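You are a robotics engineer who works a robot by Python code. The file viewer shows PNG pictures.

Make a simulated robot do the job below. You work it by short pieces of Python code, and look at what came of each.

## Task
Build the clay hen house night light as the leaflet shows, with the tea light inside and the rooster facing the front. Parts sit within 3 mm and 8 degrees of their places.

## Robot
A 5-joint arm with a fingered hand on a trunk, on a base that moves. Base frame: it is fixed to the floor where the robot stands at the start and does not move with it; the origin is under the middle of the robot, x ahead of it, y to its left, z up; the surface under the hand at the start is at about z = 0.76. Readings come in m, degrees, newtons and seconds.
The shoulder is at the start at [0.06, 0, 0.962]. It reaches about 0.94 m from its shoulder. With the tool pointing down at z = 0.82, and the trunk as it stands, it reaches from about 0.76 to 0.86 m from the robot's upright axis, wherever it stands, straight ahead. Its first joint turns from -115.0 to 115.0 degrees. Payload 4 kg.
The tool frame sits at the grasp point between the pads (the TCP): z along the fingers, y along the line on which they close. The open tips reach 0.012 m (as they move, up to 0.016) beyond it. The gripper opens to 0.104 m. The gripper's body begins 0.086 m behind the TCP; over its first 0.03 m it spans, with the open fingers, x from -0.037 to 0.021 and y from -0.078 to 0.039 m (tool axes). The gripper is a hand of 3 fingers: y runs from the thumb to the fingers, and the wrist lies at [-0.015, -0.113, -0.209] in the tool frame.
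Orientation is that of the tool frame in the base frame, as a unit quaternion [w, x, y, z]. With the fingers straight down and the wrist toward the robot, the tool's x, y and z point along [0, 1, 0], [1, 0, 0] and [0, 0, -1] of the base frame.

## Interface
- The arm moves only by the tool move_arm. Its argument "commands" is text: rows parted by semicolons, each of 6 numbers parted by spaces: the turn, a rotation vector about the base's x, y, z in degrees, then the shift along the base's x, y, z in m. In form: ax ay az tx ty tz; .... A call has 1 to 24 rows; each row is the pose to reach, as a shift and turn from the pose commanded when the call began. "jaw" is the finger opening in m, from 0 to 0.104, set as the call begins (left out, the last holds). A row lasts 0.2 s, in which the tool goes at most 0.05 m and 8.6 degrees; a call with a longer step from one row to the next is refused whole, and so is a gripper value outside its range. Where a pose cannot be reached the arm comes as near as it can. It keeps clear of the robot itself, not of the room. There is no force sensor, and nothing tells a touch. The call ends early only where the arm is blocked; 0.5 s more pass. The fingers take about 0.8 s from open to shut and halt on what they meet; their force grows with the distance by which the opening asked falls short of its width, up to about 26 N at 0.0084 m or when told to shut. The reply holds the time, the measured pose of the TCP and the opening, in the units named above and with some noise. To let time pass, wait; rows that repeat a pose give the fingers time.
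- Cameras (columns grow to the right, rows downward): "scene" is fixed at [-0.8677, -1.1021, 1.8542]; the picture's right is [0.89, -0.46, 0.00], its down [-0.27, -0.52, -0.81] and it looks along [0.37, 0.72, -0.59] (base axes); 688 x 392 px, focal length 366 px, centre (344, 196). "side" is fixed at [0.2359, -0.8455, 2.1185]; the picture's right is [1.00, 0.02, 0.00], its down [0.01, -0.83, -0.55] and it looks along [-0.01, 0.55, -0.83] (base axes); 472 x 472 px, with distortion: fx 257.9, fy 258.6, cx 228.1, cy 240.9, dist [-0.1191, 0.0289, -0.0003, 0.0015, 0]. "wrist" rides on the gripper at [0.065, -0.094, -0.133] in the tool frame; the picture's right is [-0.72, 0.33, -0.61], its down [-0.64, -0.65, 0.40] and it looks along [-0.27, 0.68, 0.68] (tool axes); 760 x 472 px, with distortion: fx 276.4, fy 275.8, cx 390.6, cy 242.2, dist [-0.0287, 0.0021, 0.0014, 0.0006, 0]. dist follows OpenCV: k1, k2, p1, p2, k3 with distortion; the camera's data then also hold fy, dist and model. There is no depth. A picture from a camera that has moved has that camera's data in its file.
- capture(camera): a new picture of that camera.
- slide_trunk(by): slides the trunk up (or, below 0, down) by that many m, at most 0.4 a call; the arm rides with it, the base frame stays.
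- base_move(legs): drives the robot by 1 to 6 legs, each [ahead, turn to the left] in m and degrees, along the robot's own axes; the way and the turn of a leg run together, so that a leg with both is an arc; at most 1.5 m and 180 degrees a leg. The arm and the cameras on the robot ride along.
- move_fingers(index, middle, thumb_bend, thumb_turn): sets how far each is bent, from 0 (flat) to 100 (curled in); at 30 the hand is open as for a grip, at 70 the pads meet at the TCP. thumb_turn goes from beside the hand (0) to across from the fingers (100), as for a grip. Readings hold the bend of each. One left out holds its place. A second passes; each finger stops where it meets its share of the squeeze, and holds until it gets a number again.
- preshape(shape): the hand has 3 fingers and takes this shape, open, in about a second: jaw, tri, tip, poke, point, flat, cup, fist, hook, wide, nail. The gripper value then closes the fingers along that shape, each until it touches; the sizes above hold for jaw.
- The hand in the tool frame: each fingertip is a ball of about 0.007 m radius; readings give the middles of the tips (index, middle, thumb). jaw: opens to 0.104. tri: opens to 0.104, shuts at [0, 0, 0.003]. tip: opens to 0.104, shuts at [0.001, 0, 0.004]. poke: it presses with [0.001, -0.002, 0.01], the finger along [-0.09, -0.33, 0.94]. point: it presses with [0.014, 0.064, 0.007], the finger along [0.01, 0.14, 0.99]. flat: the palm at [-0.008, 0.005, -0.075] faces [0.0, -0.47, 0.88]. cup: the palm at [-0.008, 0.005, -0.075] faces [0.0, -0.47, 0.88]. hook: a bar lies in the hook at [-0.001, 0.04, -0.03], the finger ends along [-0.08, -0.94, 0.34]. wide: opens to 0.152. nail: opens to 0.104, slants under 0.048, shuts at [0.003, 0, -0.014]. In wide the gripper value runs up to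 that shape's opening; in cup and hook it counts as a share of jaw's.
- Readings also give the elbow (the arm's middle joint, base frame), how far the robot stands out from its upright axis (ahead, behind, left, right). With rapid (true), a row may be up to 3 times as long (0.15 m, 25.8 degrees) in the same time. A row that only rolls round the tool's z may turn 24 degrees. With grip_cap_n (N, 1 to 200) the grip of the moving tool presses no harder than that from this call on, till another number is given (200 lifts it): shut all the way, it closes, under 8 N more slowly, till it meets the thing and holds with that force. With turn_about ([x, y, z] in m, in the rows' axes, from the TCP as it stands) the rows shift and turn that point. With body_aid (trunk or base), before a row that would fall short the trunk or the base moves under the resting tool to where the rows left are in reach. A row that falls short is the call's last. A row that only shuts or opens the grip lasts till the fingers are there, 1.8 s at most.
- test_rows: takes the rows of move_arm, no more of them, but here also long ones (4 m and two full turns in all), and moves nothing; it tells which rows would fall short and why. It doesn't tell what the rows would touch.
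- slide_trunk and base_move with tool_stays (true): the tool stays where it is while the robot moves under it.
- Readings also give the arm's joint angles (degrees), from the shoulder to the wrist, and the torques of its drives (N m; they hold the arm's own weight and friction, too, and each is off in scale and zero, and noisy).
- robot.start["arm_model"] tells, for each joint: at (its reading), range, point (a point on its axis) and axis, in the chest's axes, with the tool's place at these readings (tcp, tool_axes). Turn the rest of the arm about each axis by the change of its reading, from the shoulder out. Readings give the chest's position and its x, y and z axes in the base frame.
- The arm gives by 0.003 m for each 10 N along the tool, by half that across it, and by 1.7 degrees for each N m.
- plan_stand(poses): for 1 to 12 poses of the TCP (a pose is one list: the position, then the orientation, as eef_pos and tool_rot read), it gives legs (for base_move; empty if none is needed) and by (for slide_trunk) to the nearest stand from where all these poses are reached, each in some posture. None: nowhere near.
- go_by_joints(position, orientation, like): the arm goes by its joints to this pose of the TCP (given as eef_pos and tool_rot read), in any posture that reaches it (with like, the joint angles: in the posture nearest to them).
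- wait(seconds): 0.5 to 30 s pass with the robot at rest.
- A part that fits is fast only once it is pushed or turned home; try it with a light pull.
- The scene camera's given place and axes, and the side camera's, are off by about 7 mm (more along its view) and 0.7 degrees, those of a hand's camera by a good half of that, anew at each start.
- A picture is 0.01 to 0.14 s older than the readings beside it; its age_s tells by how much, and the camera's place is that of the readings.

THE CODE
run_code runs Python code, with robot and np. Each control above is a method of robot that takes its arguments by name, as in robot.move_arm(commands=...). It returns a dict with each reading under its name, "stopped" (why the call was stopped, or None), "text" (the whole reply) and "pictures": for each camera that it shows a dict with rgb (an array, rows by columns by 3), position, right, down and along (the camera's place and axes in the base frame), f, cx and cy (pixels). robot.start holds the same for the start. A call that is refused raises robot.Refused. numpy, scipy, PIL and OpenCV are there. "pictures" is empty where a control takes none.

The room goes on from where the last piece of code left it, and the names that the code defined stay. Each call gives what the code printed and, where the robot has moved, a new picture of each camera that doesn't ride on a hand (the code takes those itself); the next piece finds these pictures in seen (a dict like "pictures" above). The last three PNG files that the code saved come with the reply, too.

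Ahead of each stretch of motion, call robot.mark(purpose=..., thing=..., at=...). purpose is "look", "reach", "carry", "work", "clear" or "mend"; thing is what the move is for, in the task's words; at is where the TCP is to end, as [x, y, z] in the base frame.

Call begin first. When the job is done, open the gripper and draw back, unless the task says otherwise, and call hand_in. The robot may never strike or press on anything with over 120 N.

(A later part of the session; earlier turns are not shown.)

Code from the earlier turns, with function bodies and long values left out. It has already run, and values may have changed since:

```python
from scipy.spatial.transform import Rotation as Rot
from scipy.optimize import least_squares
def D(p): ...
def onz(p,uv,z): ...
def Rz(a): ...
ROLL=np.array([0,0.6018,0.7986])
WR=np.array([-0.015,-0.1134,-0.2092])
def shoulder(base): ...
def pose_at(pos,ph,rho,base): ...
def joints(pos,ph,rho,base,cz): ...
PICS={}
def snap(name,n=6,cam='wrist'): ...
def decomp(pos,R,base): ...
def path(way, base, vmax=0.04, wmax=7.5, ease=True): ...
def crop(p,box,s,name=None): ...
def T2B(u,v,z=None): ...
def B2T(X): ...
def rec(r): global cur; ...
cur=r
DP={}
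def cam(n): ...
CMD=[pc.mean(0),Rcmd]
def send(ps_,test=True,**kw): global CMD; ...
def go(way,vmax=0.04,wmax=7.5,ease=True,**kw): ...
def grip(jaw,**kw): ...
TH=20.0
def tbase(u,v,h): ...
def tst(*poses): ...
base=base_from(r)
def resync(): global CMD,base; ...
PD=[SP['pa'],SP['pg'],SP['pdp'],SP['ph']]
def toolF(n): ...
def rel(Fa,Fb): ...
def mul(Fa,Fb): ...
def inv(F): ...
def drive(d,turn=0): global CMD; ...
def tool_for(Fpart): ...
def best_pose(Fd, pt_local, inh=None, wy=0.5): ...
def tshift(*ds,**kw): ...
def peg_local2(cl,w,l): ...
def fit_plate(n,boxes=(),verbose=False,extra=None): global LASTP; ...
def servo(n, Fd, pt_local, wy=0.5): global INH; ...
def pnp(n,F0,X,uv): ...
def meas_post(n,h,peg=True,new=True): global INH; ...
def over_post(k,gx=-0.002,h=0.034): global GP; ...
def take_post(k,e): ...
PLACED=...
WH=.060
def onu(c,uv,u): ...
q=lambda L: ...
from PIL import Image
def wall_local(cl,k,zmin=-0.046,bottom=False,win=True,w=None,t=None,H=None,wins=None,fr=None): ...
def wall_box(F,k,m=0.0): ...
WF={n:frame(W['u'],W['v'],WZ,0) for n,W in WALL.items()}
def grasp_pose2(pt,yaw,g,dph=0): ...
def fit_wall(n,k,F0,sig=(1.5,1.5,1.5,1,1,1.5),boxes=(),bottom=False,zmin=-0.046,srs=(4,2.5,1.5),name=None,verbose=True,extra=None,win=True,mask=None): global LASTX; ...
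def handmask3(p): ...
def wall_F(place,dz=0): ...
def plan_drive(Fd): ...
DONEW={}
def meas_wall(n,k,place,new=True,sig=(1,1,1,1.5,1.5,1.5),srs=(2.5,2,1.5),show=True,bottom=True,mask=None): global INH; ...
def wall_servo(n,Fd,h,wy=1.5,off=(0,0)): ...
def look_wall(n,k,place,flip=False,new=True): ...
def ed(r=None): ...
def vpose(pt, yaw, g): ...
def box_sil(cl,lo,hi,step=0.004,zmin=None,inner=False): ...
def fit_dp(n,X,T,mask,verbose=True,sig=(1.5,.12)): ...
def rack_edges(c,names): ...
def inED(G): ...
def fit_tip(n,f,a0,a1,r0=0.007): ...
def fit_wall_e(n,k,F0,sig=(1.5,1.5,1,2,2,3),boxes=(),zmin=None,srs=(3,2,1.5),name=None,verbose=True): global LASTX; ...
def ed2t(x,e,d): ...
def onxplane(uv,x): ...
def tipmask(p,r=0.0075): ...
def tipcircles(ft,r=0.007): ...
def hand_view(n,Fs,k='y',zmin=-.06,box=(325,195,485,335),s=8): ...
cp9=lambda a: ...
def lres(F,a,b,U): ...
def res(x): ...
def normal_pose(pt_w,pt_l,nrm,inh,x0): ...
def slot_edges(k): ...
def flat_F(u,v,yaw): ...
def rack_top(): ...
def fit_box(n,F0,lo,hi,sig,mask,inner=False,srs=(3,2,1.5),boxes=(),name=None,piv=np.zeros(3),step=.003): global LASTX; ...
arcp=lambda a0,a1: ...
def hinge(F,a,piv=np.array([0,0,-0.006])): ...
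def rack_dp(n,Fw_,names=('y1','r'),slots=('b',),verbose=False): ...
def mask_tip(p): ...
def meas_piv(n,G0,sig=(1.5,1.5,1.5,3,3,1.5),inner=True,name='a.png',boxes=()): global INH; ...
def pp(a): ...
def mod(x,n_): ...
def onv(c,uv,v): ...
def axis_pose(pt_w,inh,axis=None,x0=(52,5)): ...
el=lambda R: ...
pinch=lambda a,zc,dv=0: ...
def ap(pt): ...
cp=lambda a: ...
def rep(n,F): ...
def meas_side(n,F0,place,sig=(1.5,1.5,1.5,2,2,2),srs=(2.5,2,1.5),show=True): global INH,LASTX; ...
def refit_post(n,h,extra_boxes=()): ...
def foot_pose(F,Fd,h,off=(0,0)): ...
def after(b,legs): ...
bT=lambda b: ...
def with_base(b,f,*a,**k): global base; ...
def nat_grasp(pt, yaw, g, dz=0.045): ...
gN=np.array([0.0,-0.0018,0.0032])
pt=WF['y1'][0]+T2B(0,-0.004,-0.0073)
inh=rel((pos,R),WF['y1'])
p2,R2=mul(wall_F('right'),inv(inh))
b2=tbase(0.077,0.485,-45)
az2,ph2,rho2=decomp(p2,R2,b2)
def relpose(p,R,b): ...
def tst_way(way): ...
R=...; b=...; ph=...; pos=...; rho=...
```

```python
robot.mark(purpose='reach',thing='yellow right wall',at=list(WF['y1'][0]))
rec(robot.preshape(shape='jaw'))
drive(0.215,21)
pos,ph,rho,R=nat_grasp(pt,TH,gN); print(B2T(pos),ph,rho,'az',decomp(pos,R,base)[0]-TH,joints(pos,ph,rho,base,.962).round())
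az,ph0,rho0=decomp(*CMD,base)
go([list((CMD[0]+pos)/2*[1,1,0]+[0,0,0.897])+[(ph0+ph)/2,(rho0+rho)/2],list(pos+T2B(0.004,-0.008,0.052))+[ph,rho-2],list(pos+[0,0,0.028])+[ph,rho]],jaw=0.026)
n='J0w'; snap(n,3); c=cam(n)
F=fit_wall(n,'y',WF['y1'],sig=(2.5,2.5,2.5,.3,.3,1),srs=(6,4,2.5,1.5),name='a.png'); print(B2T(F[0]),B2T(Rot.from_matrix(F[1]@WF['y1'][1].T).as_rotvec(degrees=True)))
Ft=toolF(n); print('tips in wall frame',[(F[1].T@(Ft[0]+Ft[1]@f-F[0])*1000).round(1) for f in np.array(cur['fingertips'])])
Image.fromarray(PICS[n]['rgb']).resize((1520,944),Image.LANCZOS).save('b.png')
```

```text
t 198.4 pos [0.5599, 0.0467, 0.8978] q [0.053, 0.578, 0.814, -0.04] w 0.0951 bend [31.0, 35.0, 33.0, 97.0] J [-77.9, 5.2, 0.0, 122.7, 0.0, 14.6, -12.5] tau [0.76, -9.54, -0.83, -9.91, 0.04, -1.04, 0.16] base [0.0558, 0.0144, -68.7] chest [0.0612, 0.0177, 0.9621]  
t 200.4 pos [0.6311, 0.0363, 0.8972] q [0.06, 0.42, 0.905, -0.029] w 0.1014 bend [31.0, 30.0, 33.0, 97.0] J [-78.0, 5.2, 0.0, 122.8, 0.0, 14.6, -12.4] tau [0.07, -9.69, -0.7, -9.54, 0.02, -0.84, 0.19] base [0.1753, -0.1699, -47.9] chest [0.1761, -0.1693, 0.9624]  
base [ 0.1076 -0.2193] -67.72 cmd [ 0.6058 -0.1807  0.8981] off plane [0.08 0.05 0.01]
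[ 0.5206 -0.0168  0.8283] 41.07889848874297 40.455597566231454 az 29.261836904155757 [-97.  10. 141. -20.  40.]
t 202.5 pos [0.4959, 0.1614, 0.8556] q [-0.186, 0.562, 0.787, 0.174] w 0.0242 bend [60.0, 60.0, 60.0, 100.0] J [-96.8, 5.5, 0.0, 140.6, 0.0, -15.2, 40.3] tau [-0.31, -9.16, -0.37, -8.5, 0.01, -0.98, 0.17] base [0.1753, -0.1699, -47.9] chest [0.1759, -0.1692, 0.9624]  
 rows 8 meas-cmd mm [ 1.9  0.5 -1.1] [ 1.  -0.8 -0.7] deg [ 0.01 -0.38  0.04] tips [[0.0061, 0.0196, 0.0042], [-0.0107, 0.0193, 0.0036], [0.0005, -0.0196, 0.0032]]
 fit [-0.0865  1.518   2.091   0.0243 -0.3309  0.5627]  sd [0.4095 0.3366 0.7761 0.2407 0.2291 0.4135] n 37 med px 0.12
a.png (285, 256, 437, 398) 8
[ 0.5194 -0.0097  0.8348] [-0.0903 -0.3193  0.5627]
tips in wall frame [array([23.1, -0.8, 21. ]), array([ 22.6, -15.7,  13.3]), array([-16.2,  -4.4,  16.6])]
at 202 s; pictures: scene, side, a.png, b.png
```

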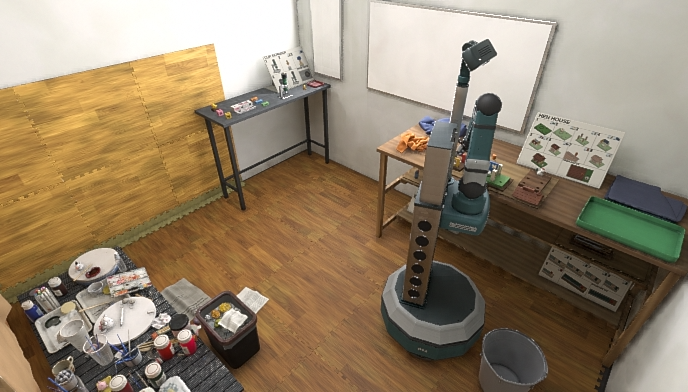

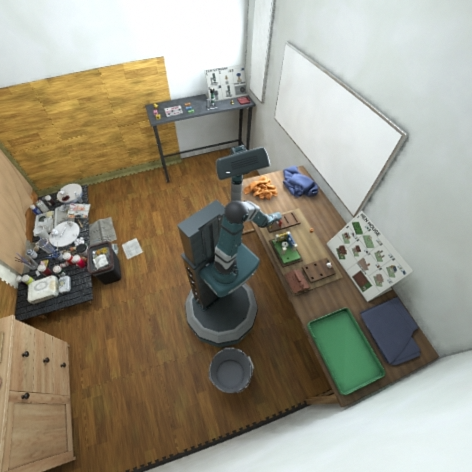

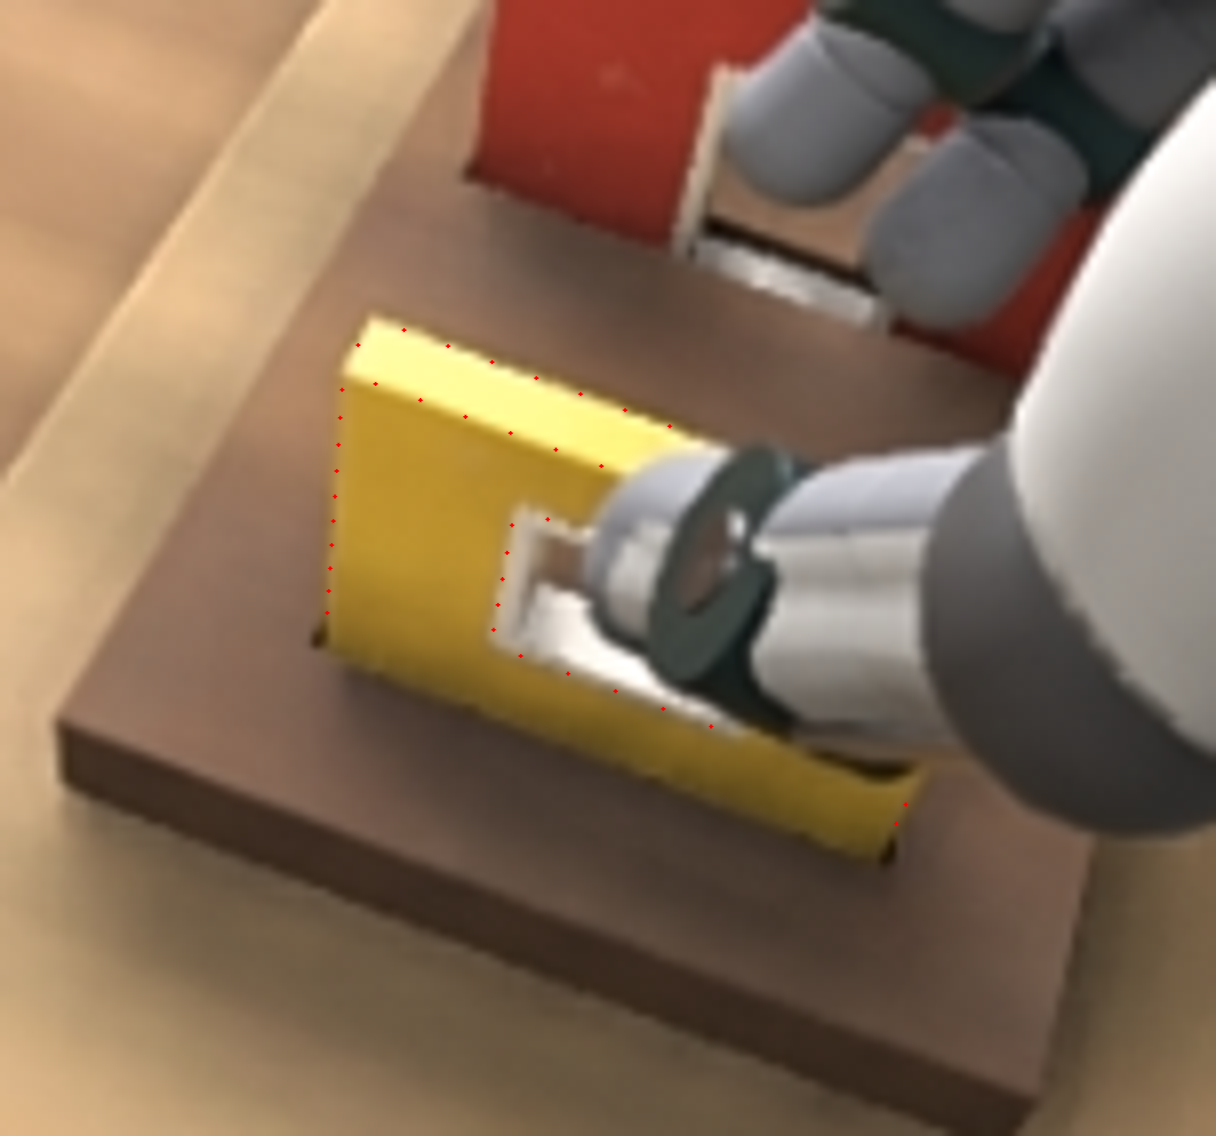

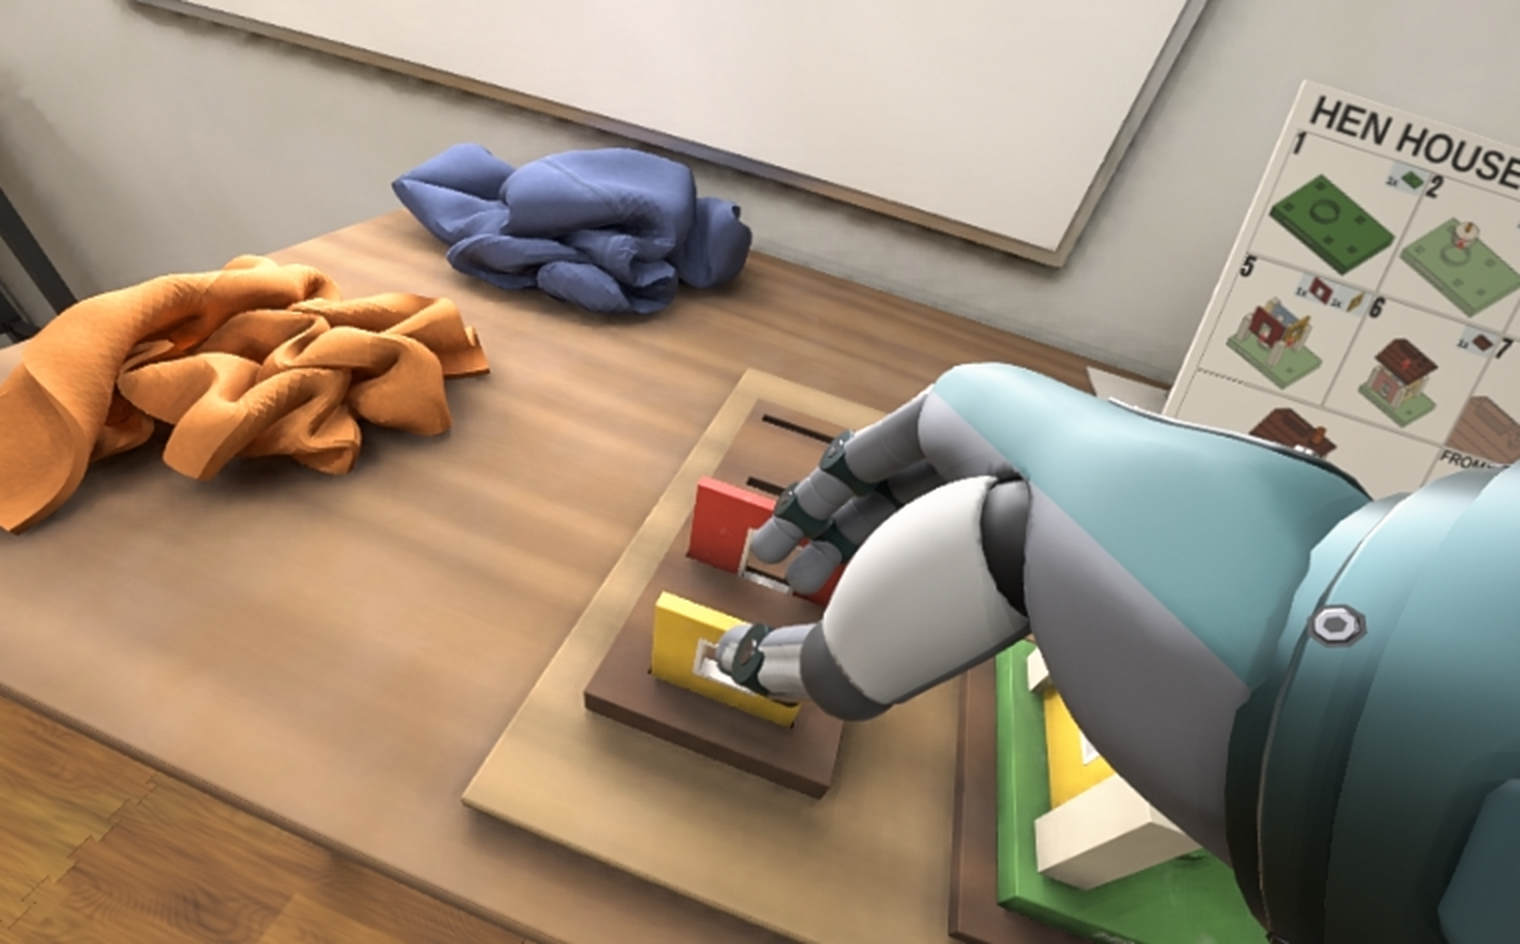

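```python
tshift([-1.4,0.6,-15],[-1.4,0.6,-25.3])
grip(0.0)
snap('J1w',3); F=fit_wall('J1w','y',F,sig=(1.5,1.5,1.5,1,1,1.5),srs=(3,2,1.5)); INH=rel(toolF('J1w'),F)
robot.mark(purpose='carry',thing='yellow right wall',at=list(CMD[0]+[0,0,0.105]))
tshift([0,0,5],[0,0,15],[0,0,35],[0,0,68],[0,0,95],[0,0,105])
n='J2w'; snap(n,3)
F=fit_wall(n,'y',mul(toolF(n),INH),sig=(1.5,1.5,1.5,3,3,3),bottom=True,mask=handmask3(PICS[n]),srs=(4,3,2,1.5),name='a.png')
INH=rel(toolF(n),F); print(B2T(F[0]),B2T(Rot.from_matrix(F[1]@WF['y1'][1].T).as_rotvec(degrees=True)))
Ft=toolF(n); print('tips in wall frame',[(F[1].T@(Ft[0]+Ft[1]@f-F[0])*1000).round(1) for f in np.array(cur['fingertips'])])
```

```text
t 203.3 pos [0.4947, 0.161, 0.8308] q [-0.187, 0.561, 0.787, 0.176] w 0.0254 bend [60.0, 60.0, 60.0, 100.0] J [-97.0, 9.8, 0.0, 141.3, 0.0, -20.2, 40.4] tau [0.43, -9.61, -0.32, -7.45, -0.02, -1.1, 0.08] base [0.1753, -0.1699, -47.9] chest [0.1761, -0.169, 0.9624]  
 rows 2 meas-cmd mm [ 2.2  1.2 -1.3] [ 1.3 -1.3 -0.2] deg [-0.02 -0.19  0.04] tips [[0.0061, 0.0196, 0.0042], [-0.0113, 0.0191, 0.0041], [0.0003, -0.0215, 0.0029]]
t 205.0 pos [0.4948, 0.1607, 0.8311] q [-0.187, 0.562, 0.787, 0.175] w 0.0014 bend [70.0, 71.0, 67.0, 100.0] J [-97.0, 9.7, 0.0, 141.3, 0.0, -20.1, 40.4] tau [0.56, -9.02, -0.12, -7.57, -0.01, -1.23, 0.12] base [0.1753, -0.1699, -47.9] chest [0.176, -0.1691, 0.9624]  
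 rows 1 meas-cmd mm [ 2.3  0.9 -1.1] [ 1.4 -1.6  0.1] deg [-0.04 -0.16 -0.01] tips [[0.0063, 0.0058, 0.0043], [-0.0101, 0.0056, 0.0024], [0.0001, -0.0096, 0.0016]]
 fit [-0.2502 -0.2554 -0.9503  0.4985 -1.4853  2.0028]  sd [0.5086 0.4077 0.7939 0.4392 0.3997 0.5105] n 32 med px 0.11
t 206.7 pos [0.4942, 0.1623, 0.9362] q [-0.187, 0.562, 0.787, 0.174] w 0.0011 bend [71.0, 70.0, 67.0, 100.0] J [-96.9, -5.8, 0.0, 135.8, 0.0, 1.0, 40.3] tau [0.03, -6.62, 0.32, -9.76, 0.02, -1.38, 0.16] base [0.1753, -0.1699, -47.9] chest [0.176, -0.1691, 0.9624]  
 rows 6 meas-cmd mm [ 3.3  0.8 -0.2] [ 0.8 -0.   0.2] deg [-0.13 -0.29 -0.02] tips [[0.0068, 0.0042, 0.0037], [-0.011, 0.0058, 0.0031], [0.0001, -0.0096, 0.0016]]
 fit [-0.5584 -0.2363 -0.1789 -1.5651  0.2561  0.2503]  sd [0.4281 0.3595 0.7023 0.2426 0.1703 0.2165] n 51 med px 0.06
a.png (288, 237, 446, 391) 7
[ 0.5194 -0.0104  0.9395] [-1.6232 -1.1693  2.8311]
tips in wall frame [array([ 7.6,  1.1, -3.5]), array([  8.2, -14.6, -12. ]), array([-6.7, -4.6, -5.7])]
at 207 s; pictures: scene, side, a.png
```

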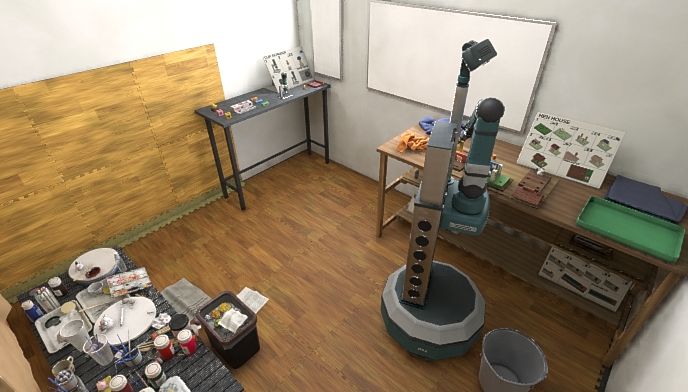

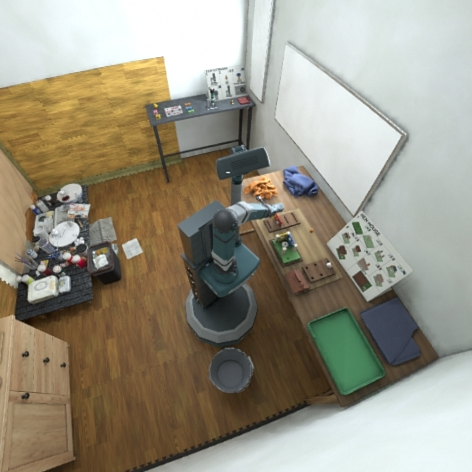

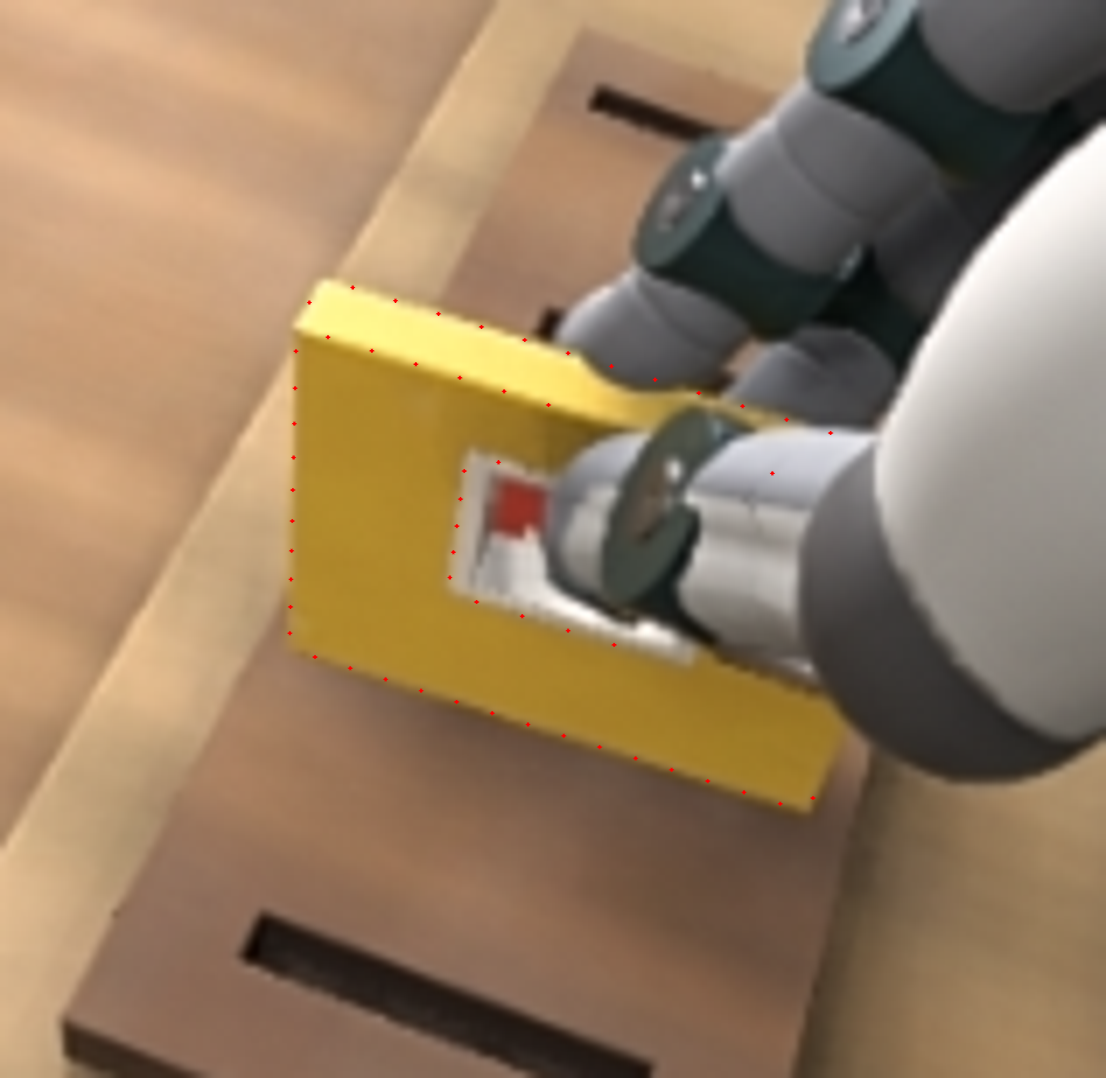

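```python
import time
Fn=mul(toolF('J2w'),INH); print('wall now',B2T(Fn[0]), Rot.from_matrix(Rz(-TH)@Fn[1]).as_rotvec(degrees=True))
for fl in (0,180):
    Fd=wall_F('right',0.073); Fd=(Fd[0],Fd[1]@Rz(fl)); pos,R=tool_for(Fd)
    r=Rz(-TH)@R@ROLL; print(fl,B2T(pos),'roll az',np.degrees(np.arctan2(r[1],r[0])),'wrist',B2T(pos+R@WR))
print({k:B2T(v[0]) for k,v in PLACED.items()}, {k:(v[0],B2T(v[1][0])) for k,v in DONEW.items()})
print(bT(base))
S={c:snap('K0'+c,2,c) for c in ('scene','side')}
crop(S['scene'],(200,40,620,392),3,'a.png'); crop(S['side'],(0,0,472,472),2.5,'b.png')
```

```text
wall now [ 0.5194 -0.0104  0.9395] [-1.6232 -1.1693  2.8311]
0 [ 0.5327 -0.2427  0.9186] roll az -61.94893661398832 wrist [ 0.4235 -0.1122  1.0856]
180 [ 0.5453 -0.2372  0.9186] roll az 118.05106338601168 wrist [ 0.6545 -0.3678  1.0856]
{'BR': array([ 0.5748, -0.2395,  0.7896]), 'BL': array([ 0.5752, -0.1476,  0.7896]), 'FR': array([ 0.5031, -0.2404,  0.7896]), 'FL': array([ 0.5028, -0.1478,  0.7896])} {'back': ('b', array([ 0.5764, -0.1948,  0.8505])), 'left': ('y', array([ 0.5391, -0.1484,  0.85  ]))}
[  0.108  -0.219 -67.716]
at 207 s; pictures: a.png, b.png
```

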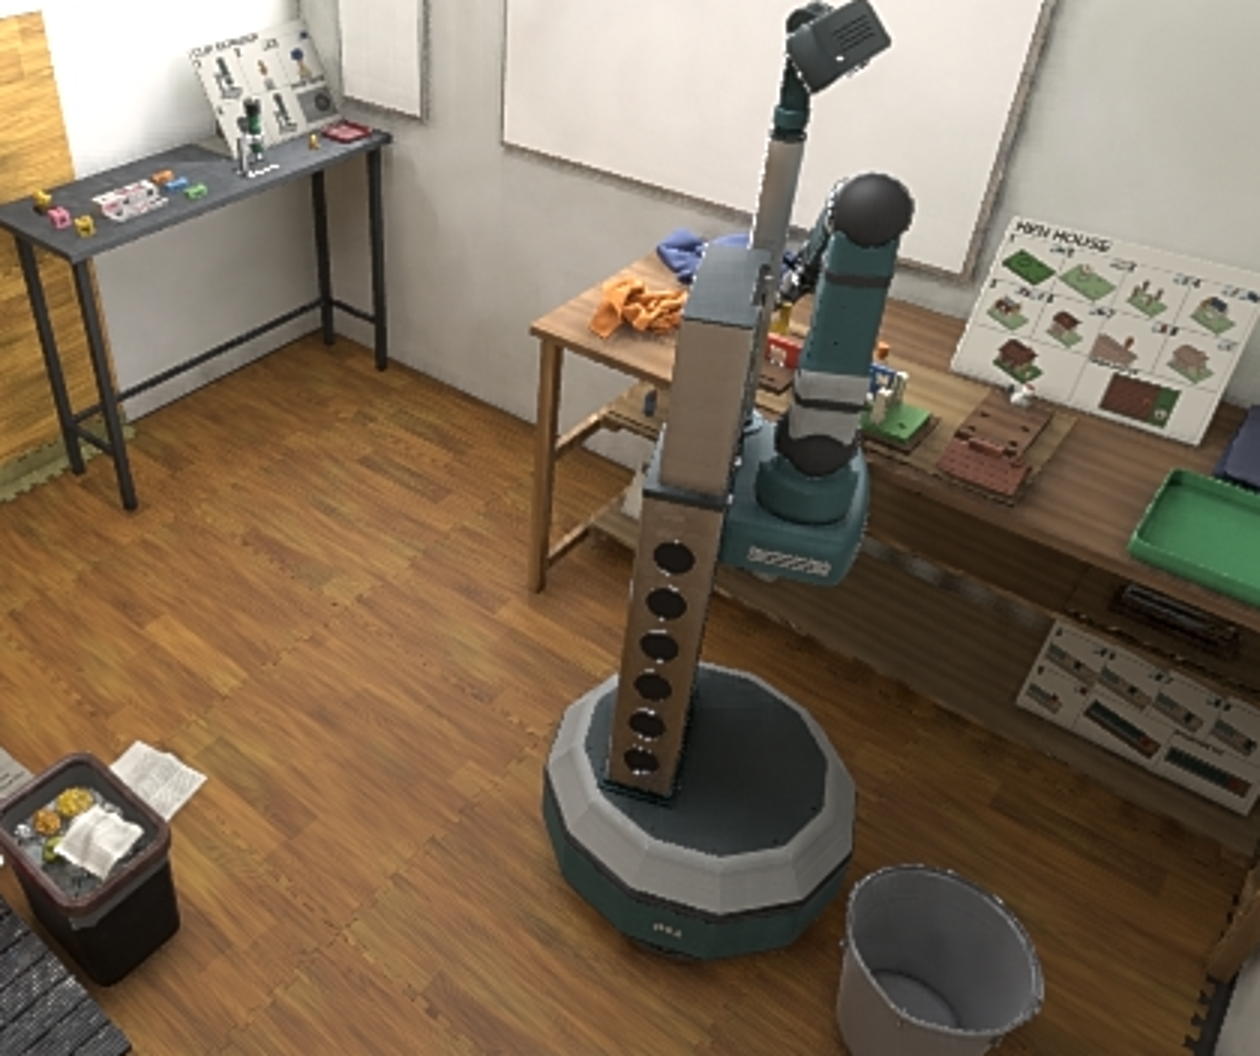

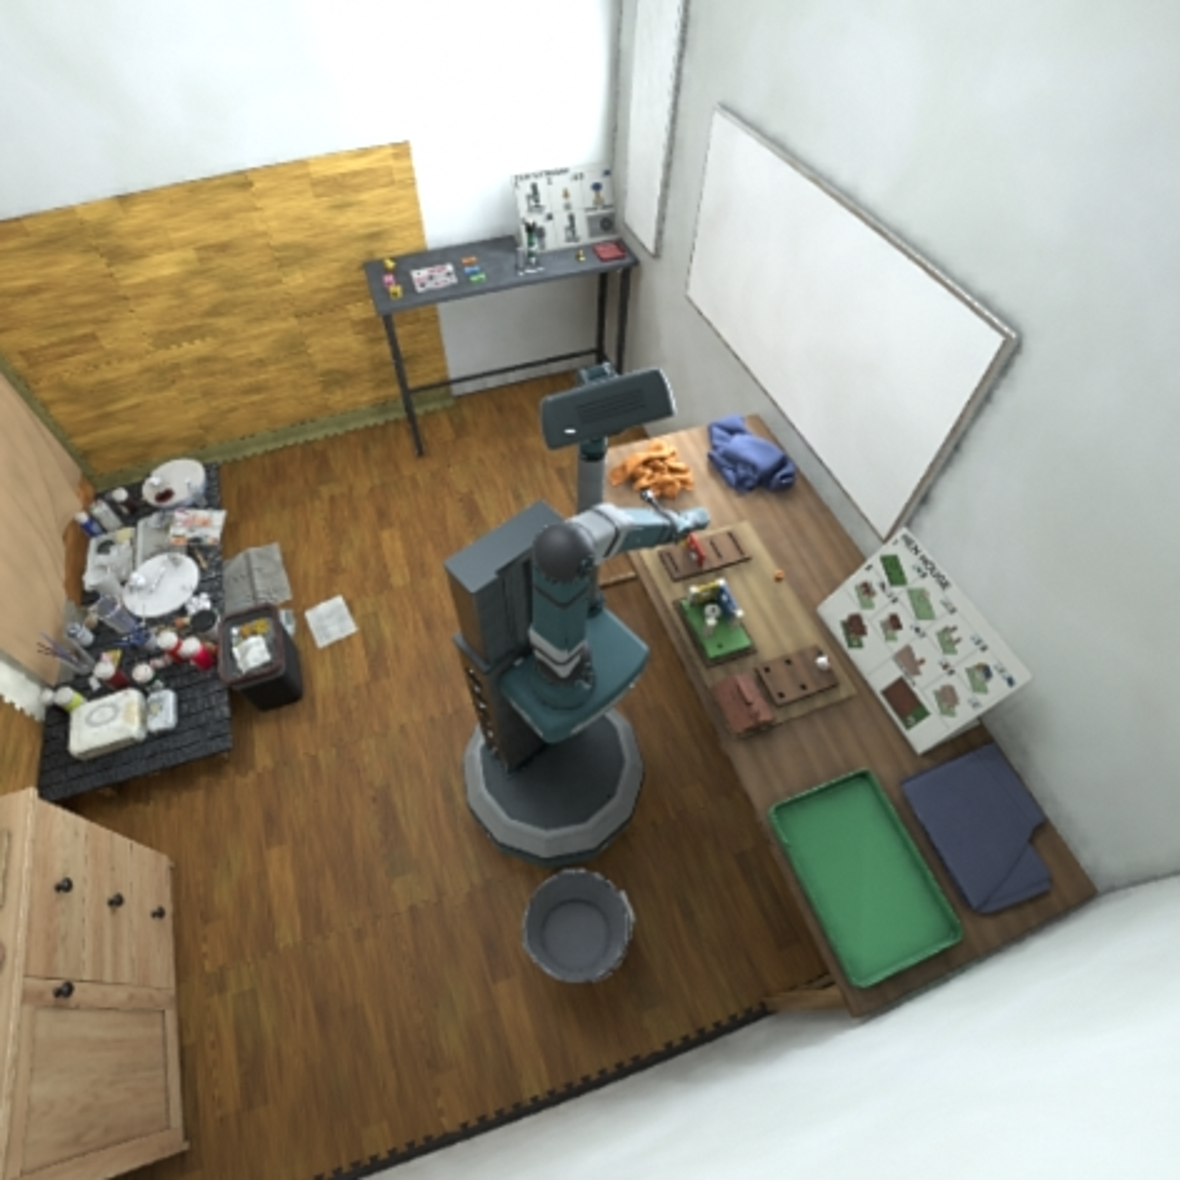

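```python
crop(S['scene'],(380,105,470,170),12,'a.png'); crop(S['side'],(230,160,330,215),12,'b.png')
sc=S['scene']
for uv in [(405,133),(412,133),(420,135),(399,142),(426,137)]:
    print(uv,[B2T(onz(sc,[uv],z)[0]).round(3) for z in (0.76,0.80,0.84,0.88)])
sd=S['side']
for uv in [(245,188),(262,176),(277,190),(262,199),(255,195)]:
    print(uv,[B2T(onz(sd,[uv],z)[0]).round(3) for z in (0.76,0.80,0.84,0.88)])
```

```text
(405, 133) [array([0.704, 0.452, 0.76 ]), array([0.635, 0.409, 0.8  ]), array([0.566, 0.365, 0.84 ]), array([0.496, 0.322, 0.88 ])]
(412, 133) [array([0.736, 0.418, 0.76 ]), array([0.665, 0.376, 0.8  ]), array([0.595, 0.334, 0.84 ]), array([0.524, 0.291, 0.88 ])]
(420, 135) [array([0.747, 0.363, 0.76 ]), array([0.676, 0.323, 0.8  ]), array([0.605, 0.282, 0.84 ]), array([0.534, 0.242, 0.88 ])]
(399, 142) [array([0.574, 0.407, 0.76 ]), array([0.509, 0.365, 0.8  ]), array([0.445, 0.324, 0.84 ]), array([0.38 , 0.282, 0.88 ])]
(426, 137) [array([0.749, 0.319, 0.76 ]), array([0.678, 0.28 , 0.8  ]), array([0.607, 0.241, 0.84 ]), array([0.536, 0.203, 0.88 ])]
(245, 188) [array([0.497, 0.381, 0.76 ]), array([0.48 , 0.344, 0.8  ]), array([0.464, 0.307, 0.84 ]), array([0.447, 0.27 , 0.88 ])]
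(262, 176) [array([0.668, 0.459, 0.76 ]), array([0.646, 0.42 , 0.8  ]), array([0.624, 0.381, 0.84 ]), array([0.603, 0.342, 0.88 ])]
(277, 190) [array([0.713, 0.286, 0.76 ]), array([0.69 , 0.252, 0.8  ]), array([0.667, 0.218, 0.84 ]), array([0.644, 0.184, 0.88 ])]
(262, 199) [array([0.572, 0.239, 0.76 ]), array([0.553, 0.207, 0.8  ]), array([0.535, 0.174, 0.84 ]), array([0.516, 0.141, 0.88 ])]
(255, 195) [array([0.54 , 0.292, 0.76 ]), array([0.522, 0.257, 0.8  ]), array([0.504, 0.223, 0.84 ]), array([0.486, 0.188, 0.88 ])]
at 207 s; pictures: a.png, b.png
```

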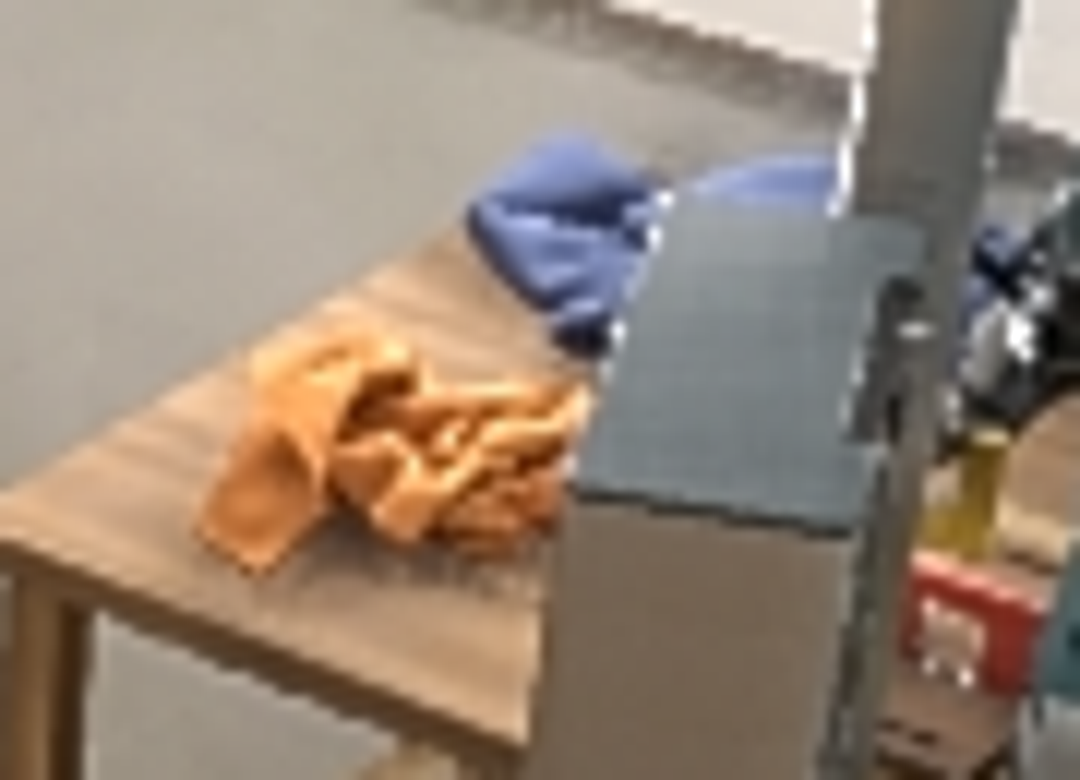

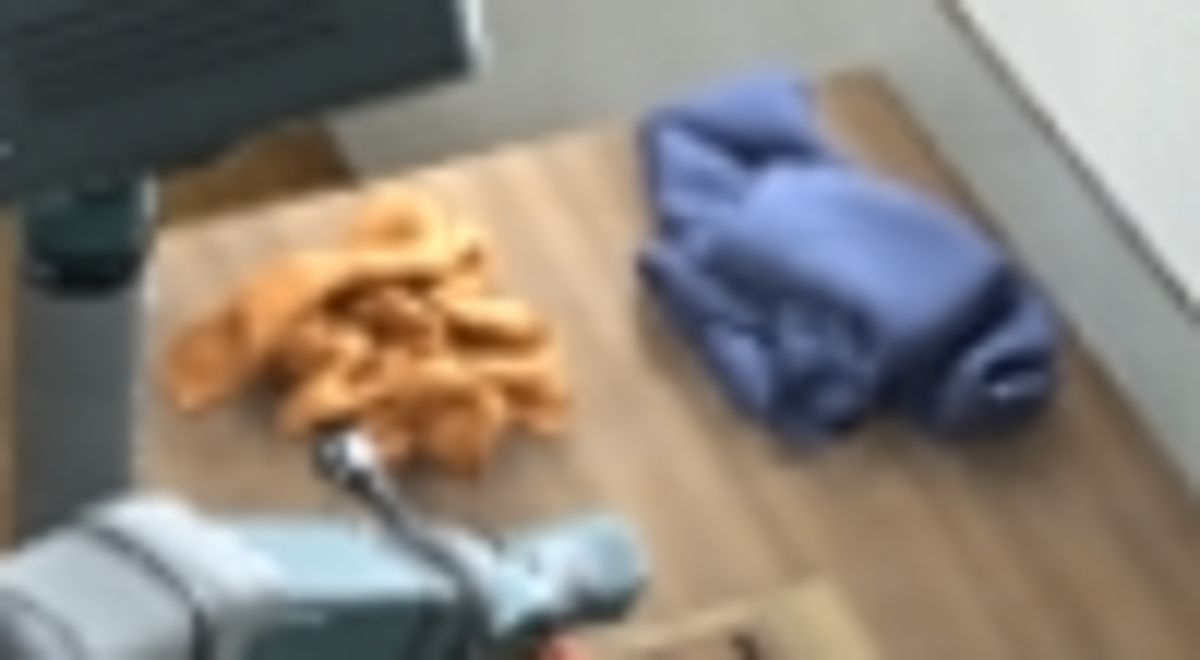

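```python
tg=np.array([0.081,0.490])
def f(x):
    b=after(base,[[-0.2,x[0]],[x[1],0]]); return (B2T(b[:2])-tg)*1000
s=least_squares(f,[-21,-0.5]); legs=[[-0.2,round(float(s.x[0]),2)],[round(float(s.x[1]),4),0]]
b1=after(base,legs); print(legs,bT(after(base,legs[:1])),bT(b1))
Fd=wall_F('right',0.073); pos,R=tool_for(Fd)
for t in (35,45,55,65):
    b2=after(b1,[[0,t]]); az,ph,rho=decomp(pos,R,b2); print(t,round(az-TH,2),ph,rho,joints(pos,ph,rho,b2,0.962))
robot.mark(purpose='carry',thing='yellow wall',at=[float(x) for x in tool_for(wall_F('right'))[0]])
rec(robot.base_move(legs=legs)); time.sleep(0.5); resync()
n='K1w'; snap(n,3); DP[n]=np.zeros(6)
F=fit_wall(n,'y',mul(toolF(n),INH),sig=(1,1,1,1.5,1.5,1.5),bottom=True,mask=handmask3(PICS[n]),srs=(2.5,2,1.5),name='a.png')
I2=rel(toolF(n),F); G=rel(INH,I2); print('change in hand',(G[0]*1000).round(2),Rot.from_matrix(G[1]).as_rotvec(degrees=True).round(2))
```

```text
[[-0.2, -23.39], [-0.5142, 0]] [  0.071  -0.024 -91.106] [  0.081   0.49  -91.106]
35 -60.77 41.24208931150121 43.46145279850831 [ 4.926  49.7344 57.2023 24.3054 43.4615]
45 -61.7 41.236349090502166 42.848856941274526 [15.6504 50.1115 56.4764 24.6484 42.8489]
55 -62.58 41.237805135352886 42.269623587157255 [26.3355 50.9574 54.8982 25.3822 42.2696]
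65 -63.37 41.244860186312565 41.74551288643993 [36.9569 52.2853 52.4373 26.5223 41.7455]
t 211.1 pos [0.329, 0.6748, 0.9374] q [-0.148, 0.709, 0.658, 0.208] w 0.0006 bend [71.0, 70.0, 67.0, 100.0] J [-97.0, -5.9, 0.0, 135.9, 0.0, 0.9, 40.3] tau [0.52, -6.92, -0.31, -10.22, 0.0, -1.21, 0.21] base [-0.0972, 0.499, -71.2] chest [-0.0941, 0.4992, 0.9608]  
base [0.0823 0.5013] -91.09 cmd [0.5396 0.5219 0.9366] off plane [-0.22 -0.1  -0.09]
 fit [-0.2922 -0.2576  0.2842  0.9148  0.9623  0.9011]  sd [0.4125 0.1647 0.5486 0.2179 0.171  0.2674] n 49 med px 0.11
a.png (287, 237, 446, 392) 7
change in hand [-0.28 -0.27  0.28] [0.92 0.95 0.91]
at 211 s; pictures: scene, side, a.png
```

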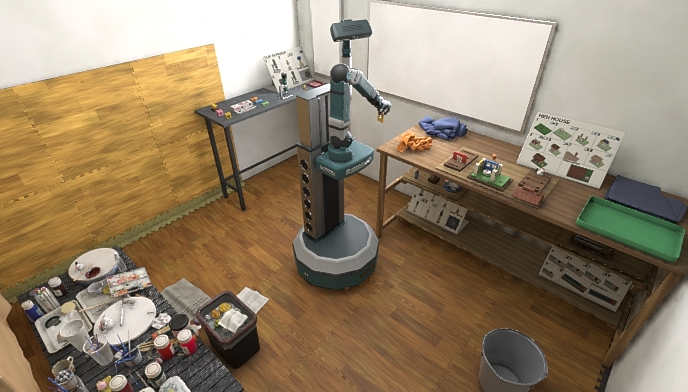

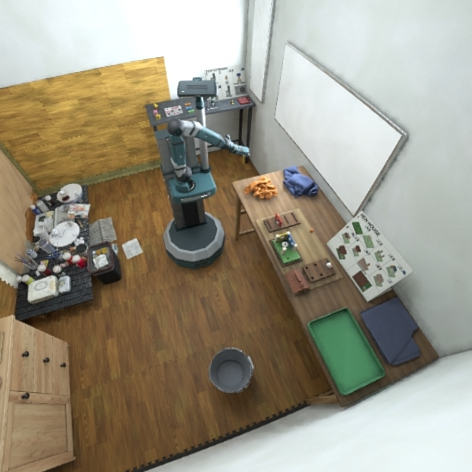

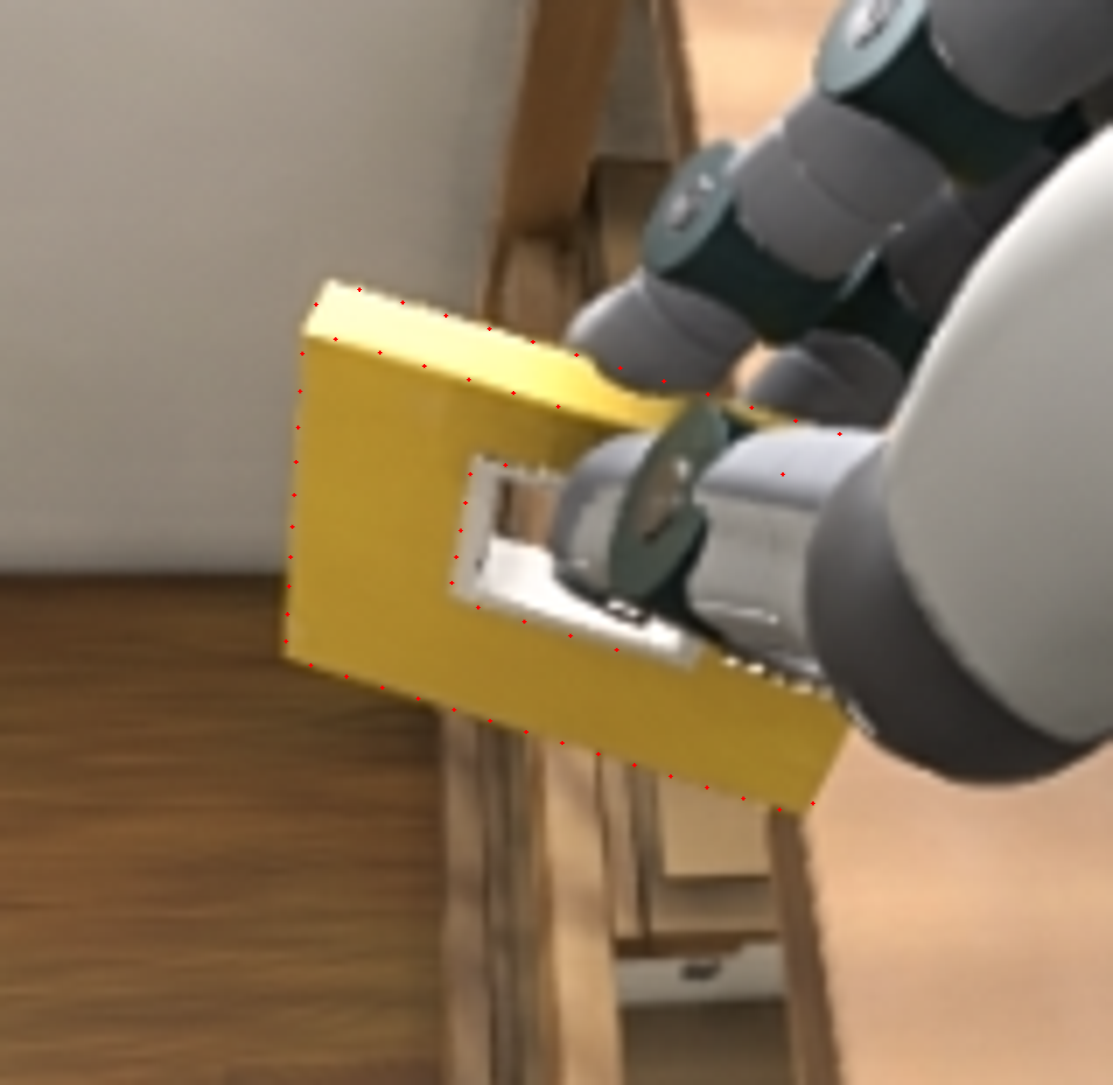

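```python
INH=I2
Fd=wall_F('right',0.073); pos,R=tool_for(Fd); r=Rz(-TH)@R@ROLL; print('roll az',np.degrees(np.arctan2(r[1],r[0])))
print('tips in wall',((np.array(cur['fingertips'])-INH[0])@INH[1]*1000).round(1))
for t in (20,30,40,50,60,70):
    b2=after(base,[[0,t]]); print(t,end=' '); w=with_base(b2,best_pose,Fd,np.array([0,0,-WH]),None,1.5)
```

```text
roll az -63.94668534051218
tips in wall [[  7.8   0.7  -5. ]
 [  8.8 -14.7 -12.4]
 [ -6.4  -4.3  -6.1]]
20  rest of turn [ 1.27 -2.19  1.17] joints [-11.  52.  53.  26.  44.]
30  rest of turn [ 0.99 -1.76  0.93] joints [ 0. 52. 54. 25. 44.]
40  rest of turn [ 0.71 -1.32  0.69] joints [11. 52. 53. 26. 43.]
50  rest of turn [ 0.46 -0.88  0.46] joints [22. 53. 52. 26. 42.]
60  rest of turn [ 0.24 -0.48  0.25] joints [32. 54. 50. 27. 42.]
70  rest of turn [ 0.06 -0.11  0.06] joints [43. 55. 47. 29. 41.]
at 211 s; pictures: none, as the robot has not moved
```

```python
r=robot.base_move(legs=[[0,55]],tool_stays=True); rec(r); print(r['text'][:400], r['stopped']); time.sleep(0.5); resync()
print(decomp(*CMD,base))
w=best_pose(Fd,np.array([0,0,-WH]),None,1.5); print(B2T(np.array(w[:3])),w[3:])
```

```text
t 216.1 pos [0.3279, 0.6789, 0.9361] q [-0.147, 0.708, 0.658, 0.208] w 0.0002 bend [71.0, 70.0, 67.0, 100.0] J [-66.7, -11.3, 0.0, 141.0, 0.0, 1.2, 40.2] tau [1.27, -5.84, -0.22, -9.63, 0.06, -1.07, 0.11] base [-0.0905, 0.4942, -40.8] chest [-0.0939, 0.4987, 0.9608]  
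time_s: 216.1
eef_pos: [0.3279, 0.6789, 0.9361]
tool_rot: [-0.147, 0.708, 0.658, 0.208]
width: 0.0002
shape: jaw
bend: [71.0, 70.0, 67.0, 100.0]
fingertips: [[0.0057, 0.004, 0.0046], [-0.0112, 0.0061, 0.0036], [0.0001, -0.0096, 0.0016]]
joint angles: [-66.7, -11.3, 0.0, 141.0, 0.0, 1.2, 40.2]
joint torques: [1.27, -5.84, -0.22, -9.63, 0.06, -1.07, 0.11]
elbow: [-0.0746, 0.4476, 1.3011]
trunk travel left (down, up): [-0.475, 0.515]
robot x, y, heading: [-0.0905, 0.4942, -40.8]
stands out: [0.286, 0.286, 0.432, 0.326]
chest position: [-0.0939, 0.4987, 0.9608]
chest axes: [[0.7573, -0.6531, 0.0], [0.6531, 0.7573, -0.0001], [0.0001, 0.0001, 1.0]]
cut short: leg 1
time_s: 216.1
eef_pos: [0.3279, 0.6789, 0.9361]
tool_rot: [-0.147, 0.708, 0.658, 0.208]
width: 0.0002
shape: jaw
bend: [71.0, 70.0, 67.0, 100.0]
fingertips: [[0.0057, 0.004, 0.0046], [-0.0112, 0.0061, 0.0036], [0.0001, -0.0096, 0.0016]]
joint angles: [-66.7, -11.3, 0.0, 141.0, 0.0, 1.2, 40.2]
joint torques: [1.27, -5.84, -0.22, -9.63, 0.06, -1.07, 0.11]
elbow: [-0.0746, 0.4476, 1.3011]
trunk trave None
base [0.0823 0.5007] -60.77 cmd [0.5392 0.526  0.937 ] off plane [-0.06 -0.03 -0.02]
(np.float64(25.70736724594377), np.float64(40.909174395967256), np.float64(40.01087798841349))
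 rest of turn [ 0.98 -1.75  0.93] joints [ 1. 52. 54. 25. 44.]
[ 0.5312 -0.244   0.9182] [np.float64(40.87878657632635), np.float64(43.68234720369979)]
at 216 s; pictures: scene, side
```

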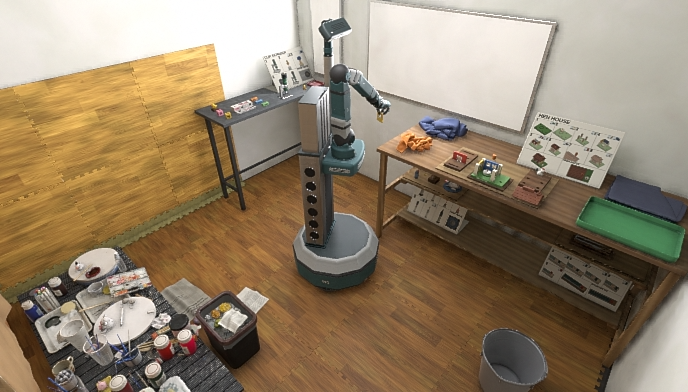

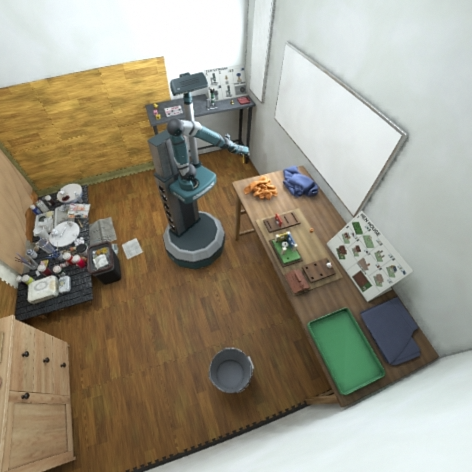

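```python
drive(0,25)
Fd=wall_F('right',PD[3]+0.010); w=best_pose(Fd,np.array([0,0,-WH]),None,1.5); print(B2T(np.array(w[:3])),w[3:])
az0,ph0,rho0=decomp(*CMD,base); Sx=shoulder(base); r0=np.linalg.norm(CMD[0][:2]-Sx); a0=np.degrees(np.arctan2(*(CMD[0][:2]-Sx)[::-1])); print(a0-TH,r0)
def pol(a,r,z): return list(Sx+r*np.array([np.cos(np.radians(a+TH)),np.sin(np.radians(a+TH))]))+[z]
way=[pol(0,r0+.005,0.945)+[ph0,rho0],pol(-35,0.49,0.955)+[ph0,rho0+.5],pol(-55,0.66,0.955)+[w[3],w[4]],list(np.array(w[:3])+T2B(-.008,.022,.016))+w[3:],w]
ps=path([list(CMD[0])+[ph0,rho0]]+way,base,0.046,8.0,True); print(len(ps)); print(np.array([B2T(p[0]) for p in ps]).round(3)); print(tst(*ps))
```

```text
t 218.0 pos [0.2094, 0.8403, 0.9366] q [-0.188, 0.547, 0.797, 0.171] w 0.0002 bend [71.0, 70.0, 67.0, 100.0] J [-66.7, -11.3, 0.0, 141.1, 0.0, 1.2, 40.2] tau [0.08, -5.77, -0.34, -9.82, 0.06, -1.28, 0.16] base [-0.0923, 0.4951, -15.6] chest [-0.093, 0.4979, 0.9621]  
base [0.0829 0.4997] -35.54 cmd [0.4841 0.7179 0.9366] off plane [-0.01 -0.01 -0.  ]
 rest of turn [ 0.34 -0.66  0.35] joints [27. 53. 52. 26. 42.]
[ 0.5323 -0.2433  0.9168] [np.float64(40.82081444694994), np.float64(42.01192181161405)]
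35.68222358011935 0.4338735300971382
23
[[ 0.496  0.696  0.937]
 [ 0.517  0.656  0.939]
 [ 0.536  0.615  0.94 ]
 [ 0.552  0.573  0.941]
 [ 0.563  0.53   0.943]
 [ 0.57   0.485  0.944]
 [ 0.57   0.44   0.946]
 [ 0.566  0.395  0.948]
 [ 0.56   0.35   0.95 ]
 [ 0.552  0.306  0.952]
 [ 0.545  0.261  0.954]
 [ 0.537  0.217  0.955]
 [ 0.532  0.172  0.955]
 [ 0.527  0.127  0.955]
 [ 0.521  0.083  0.955]
 [ 0.517  0.038  0.955]
 [ 0.513 -0.007  0.955]
 [ 0.511 -0.052  0.955]
 [ 0.51  -0.097  0.954]
 [ 0.512 -0.142  0.95 ]
 [ 0.517 -0.186  0.942]
 [ 0.526 -0.228  0.929]
 [ 0.532 -0.243  0.917]]
every row is in reach
at 218 s; pictures: scene, side
```

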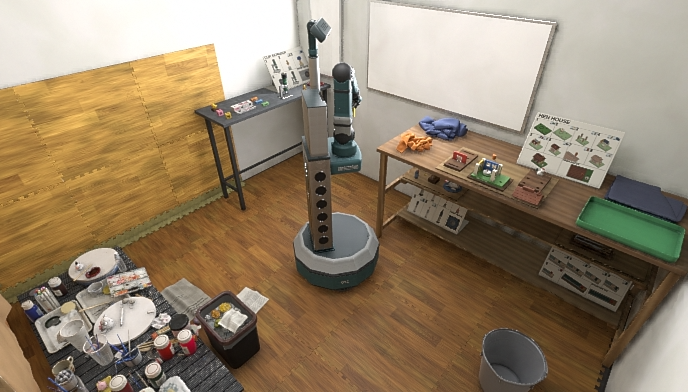

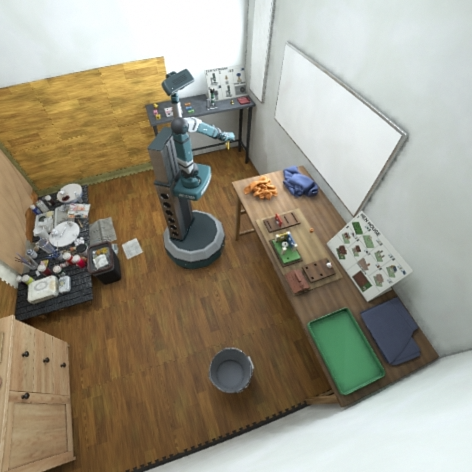

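```python
send(ps)
F,Fd=meas_wall('K2w','y','right')
print('tips in wall',((np.array(cur['fingertips'])-INH[0])@INH[1]*1000).round(1))
crop(PICS['K2w'],(0,0,760,472),1.8,'b.png')
```

```text
t 223.7 pos [0.5854, -0.0454, 0.917] q [-0.009, 0.955, 0.129, 0.266] w 0.0002 bend [71.0, 70.0, 67.0, 100.0] J [27.2, 52.9, 0.0, 52.0, 0.0, 26.0, 42.3] tau [0.53, -20.88, -0.42, -11.67, 0.0, -1.26, 0.2] base [-0.0923, 0.4951, -15.7] chest [-0.0928, 0.4978, 0.9621]  
 rows 23 meas-cmd mm [ 1.8  2.2 -1.7] [2.  1.2 0.2] deg [ 0.17 -0.11 -0.08] tips [[0.0057, 0.004, 0.0046], [-0.0114, 0.006, 0.0035], [0.0001, -0.0096, 0.0016]]
 fit [ 0.6114  0.1547  0.2215 -0.36   -0.1661 -0.0377]  sd [0.279  0.3324 0.5498 0.1511 0.2244 0.2176] n 55 med px 0.11
K2w DP [-0.8 -2.3  0.1 -0.1 -0.1  0.1] turn (wall axes) [ 0.9  -0.06  0.29] top [ 0.86  0.87 70.05]
  foot corner 1 off mm (across, along, over post top) [0.77 1.81 9.08]
  foot corner -1 off mm (across, along, over post top) [1.07 1.82 8.13]
a.png (276, 252, 440, 406) 7
tips in wall [[  7.6   0.   -5.3]
 [  8.5 -15.5 -12.7]
 [ -6.5  -5.   -6.2]]
at 224 s; pictures: scene, side, a.png, b.png
```

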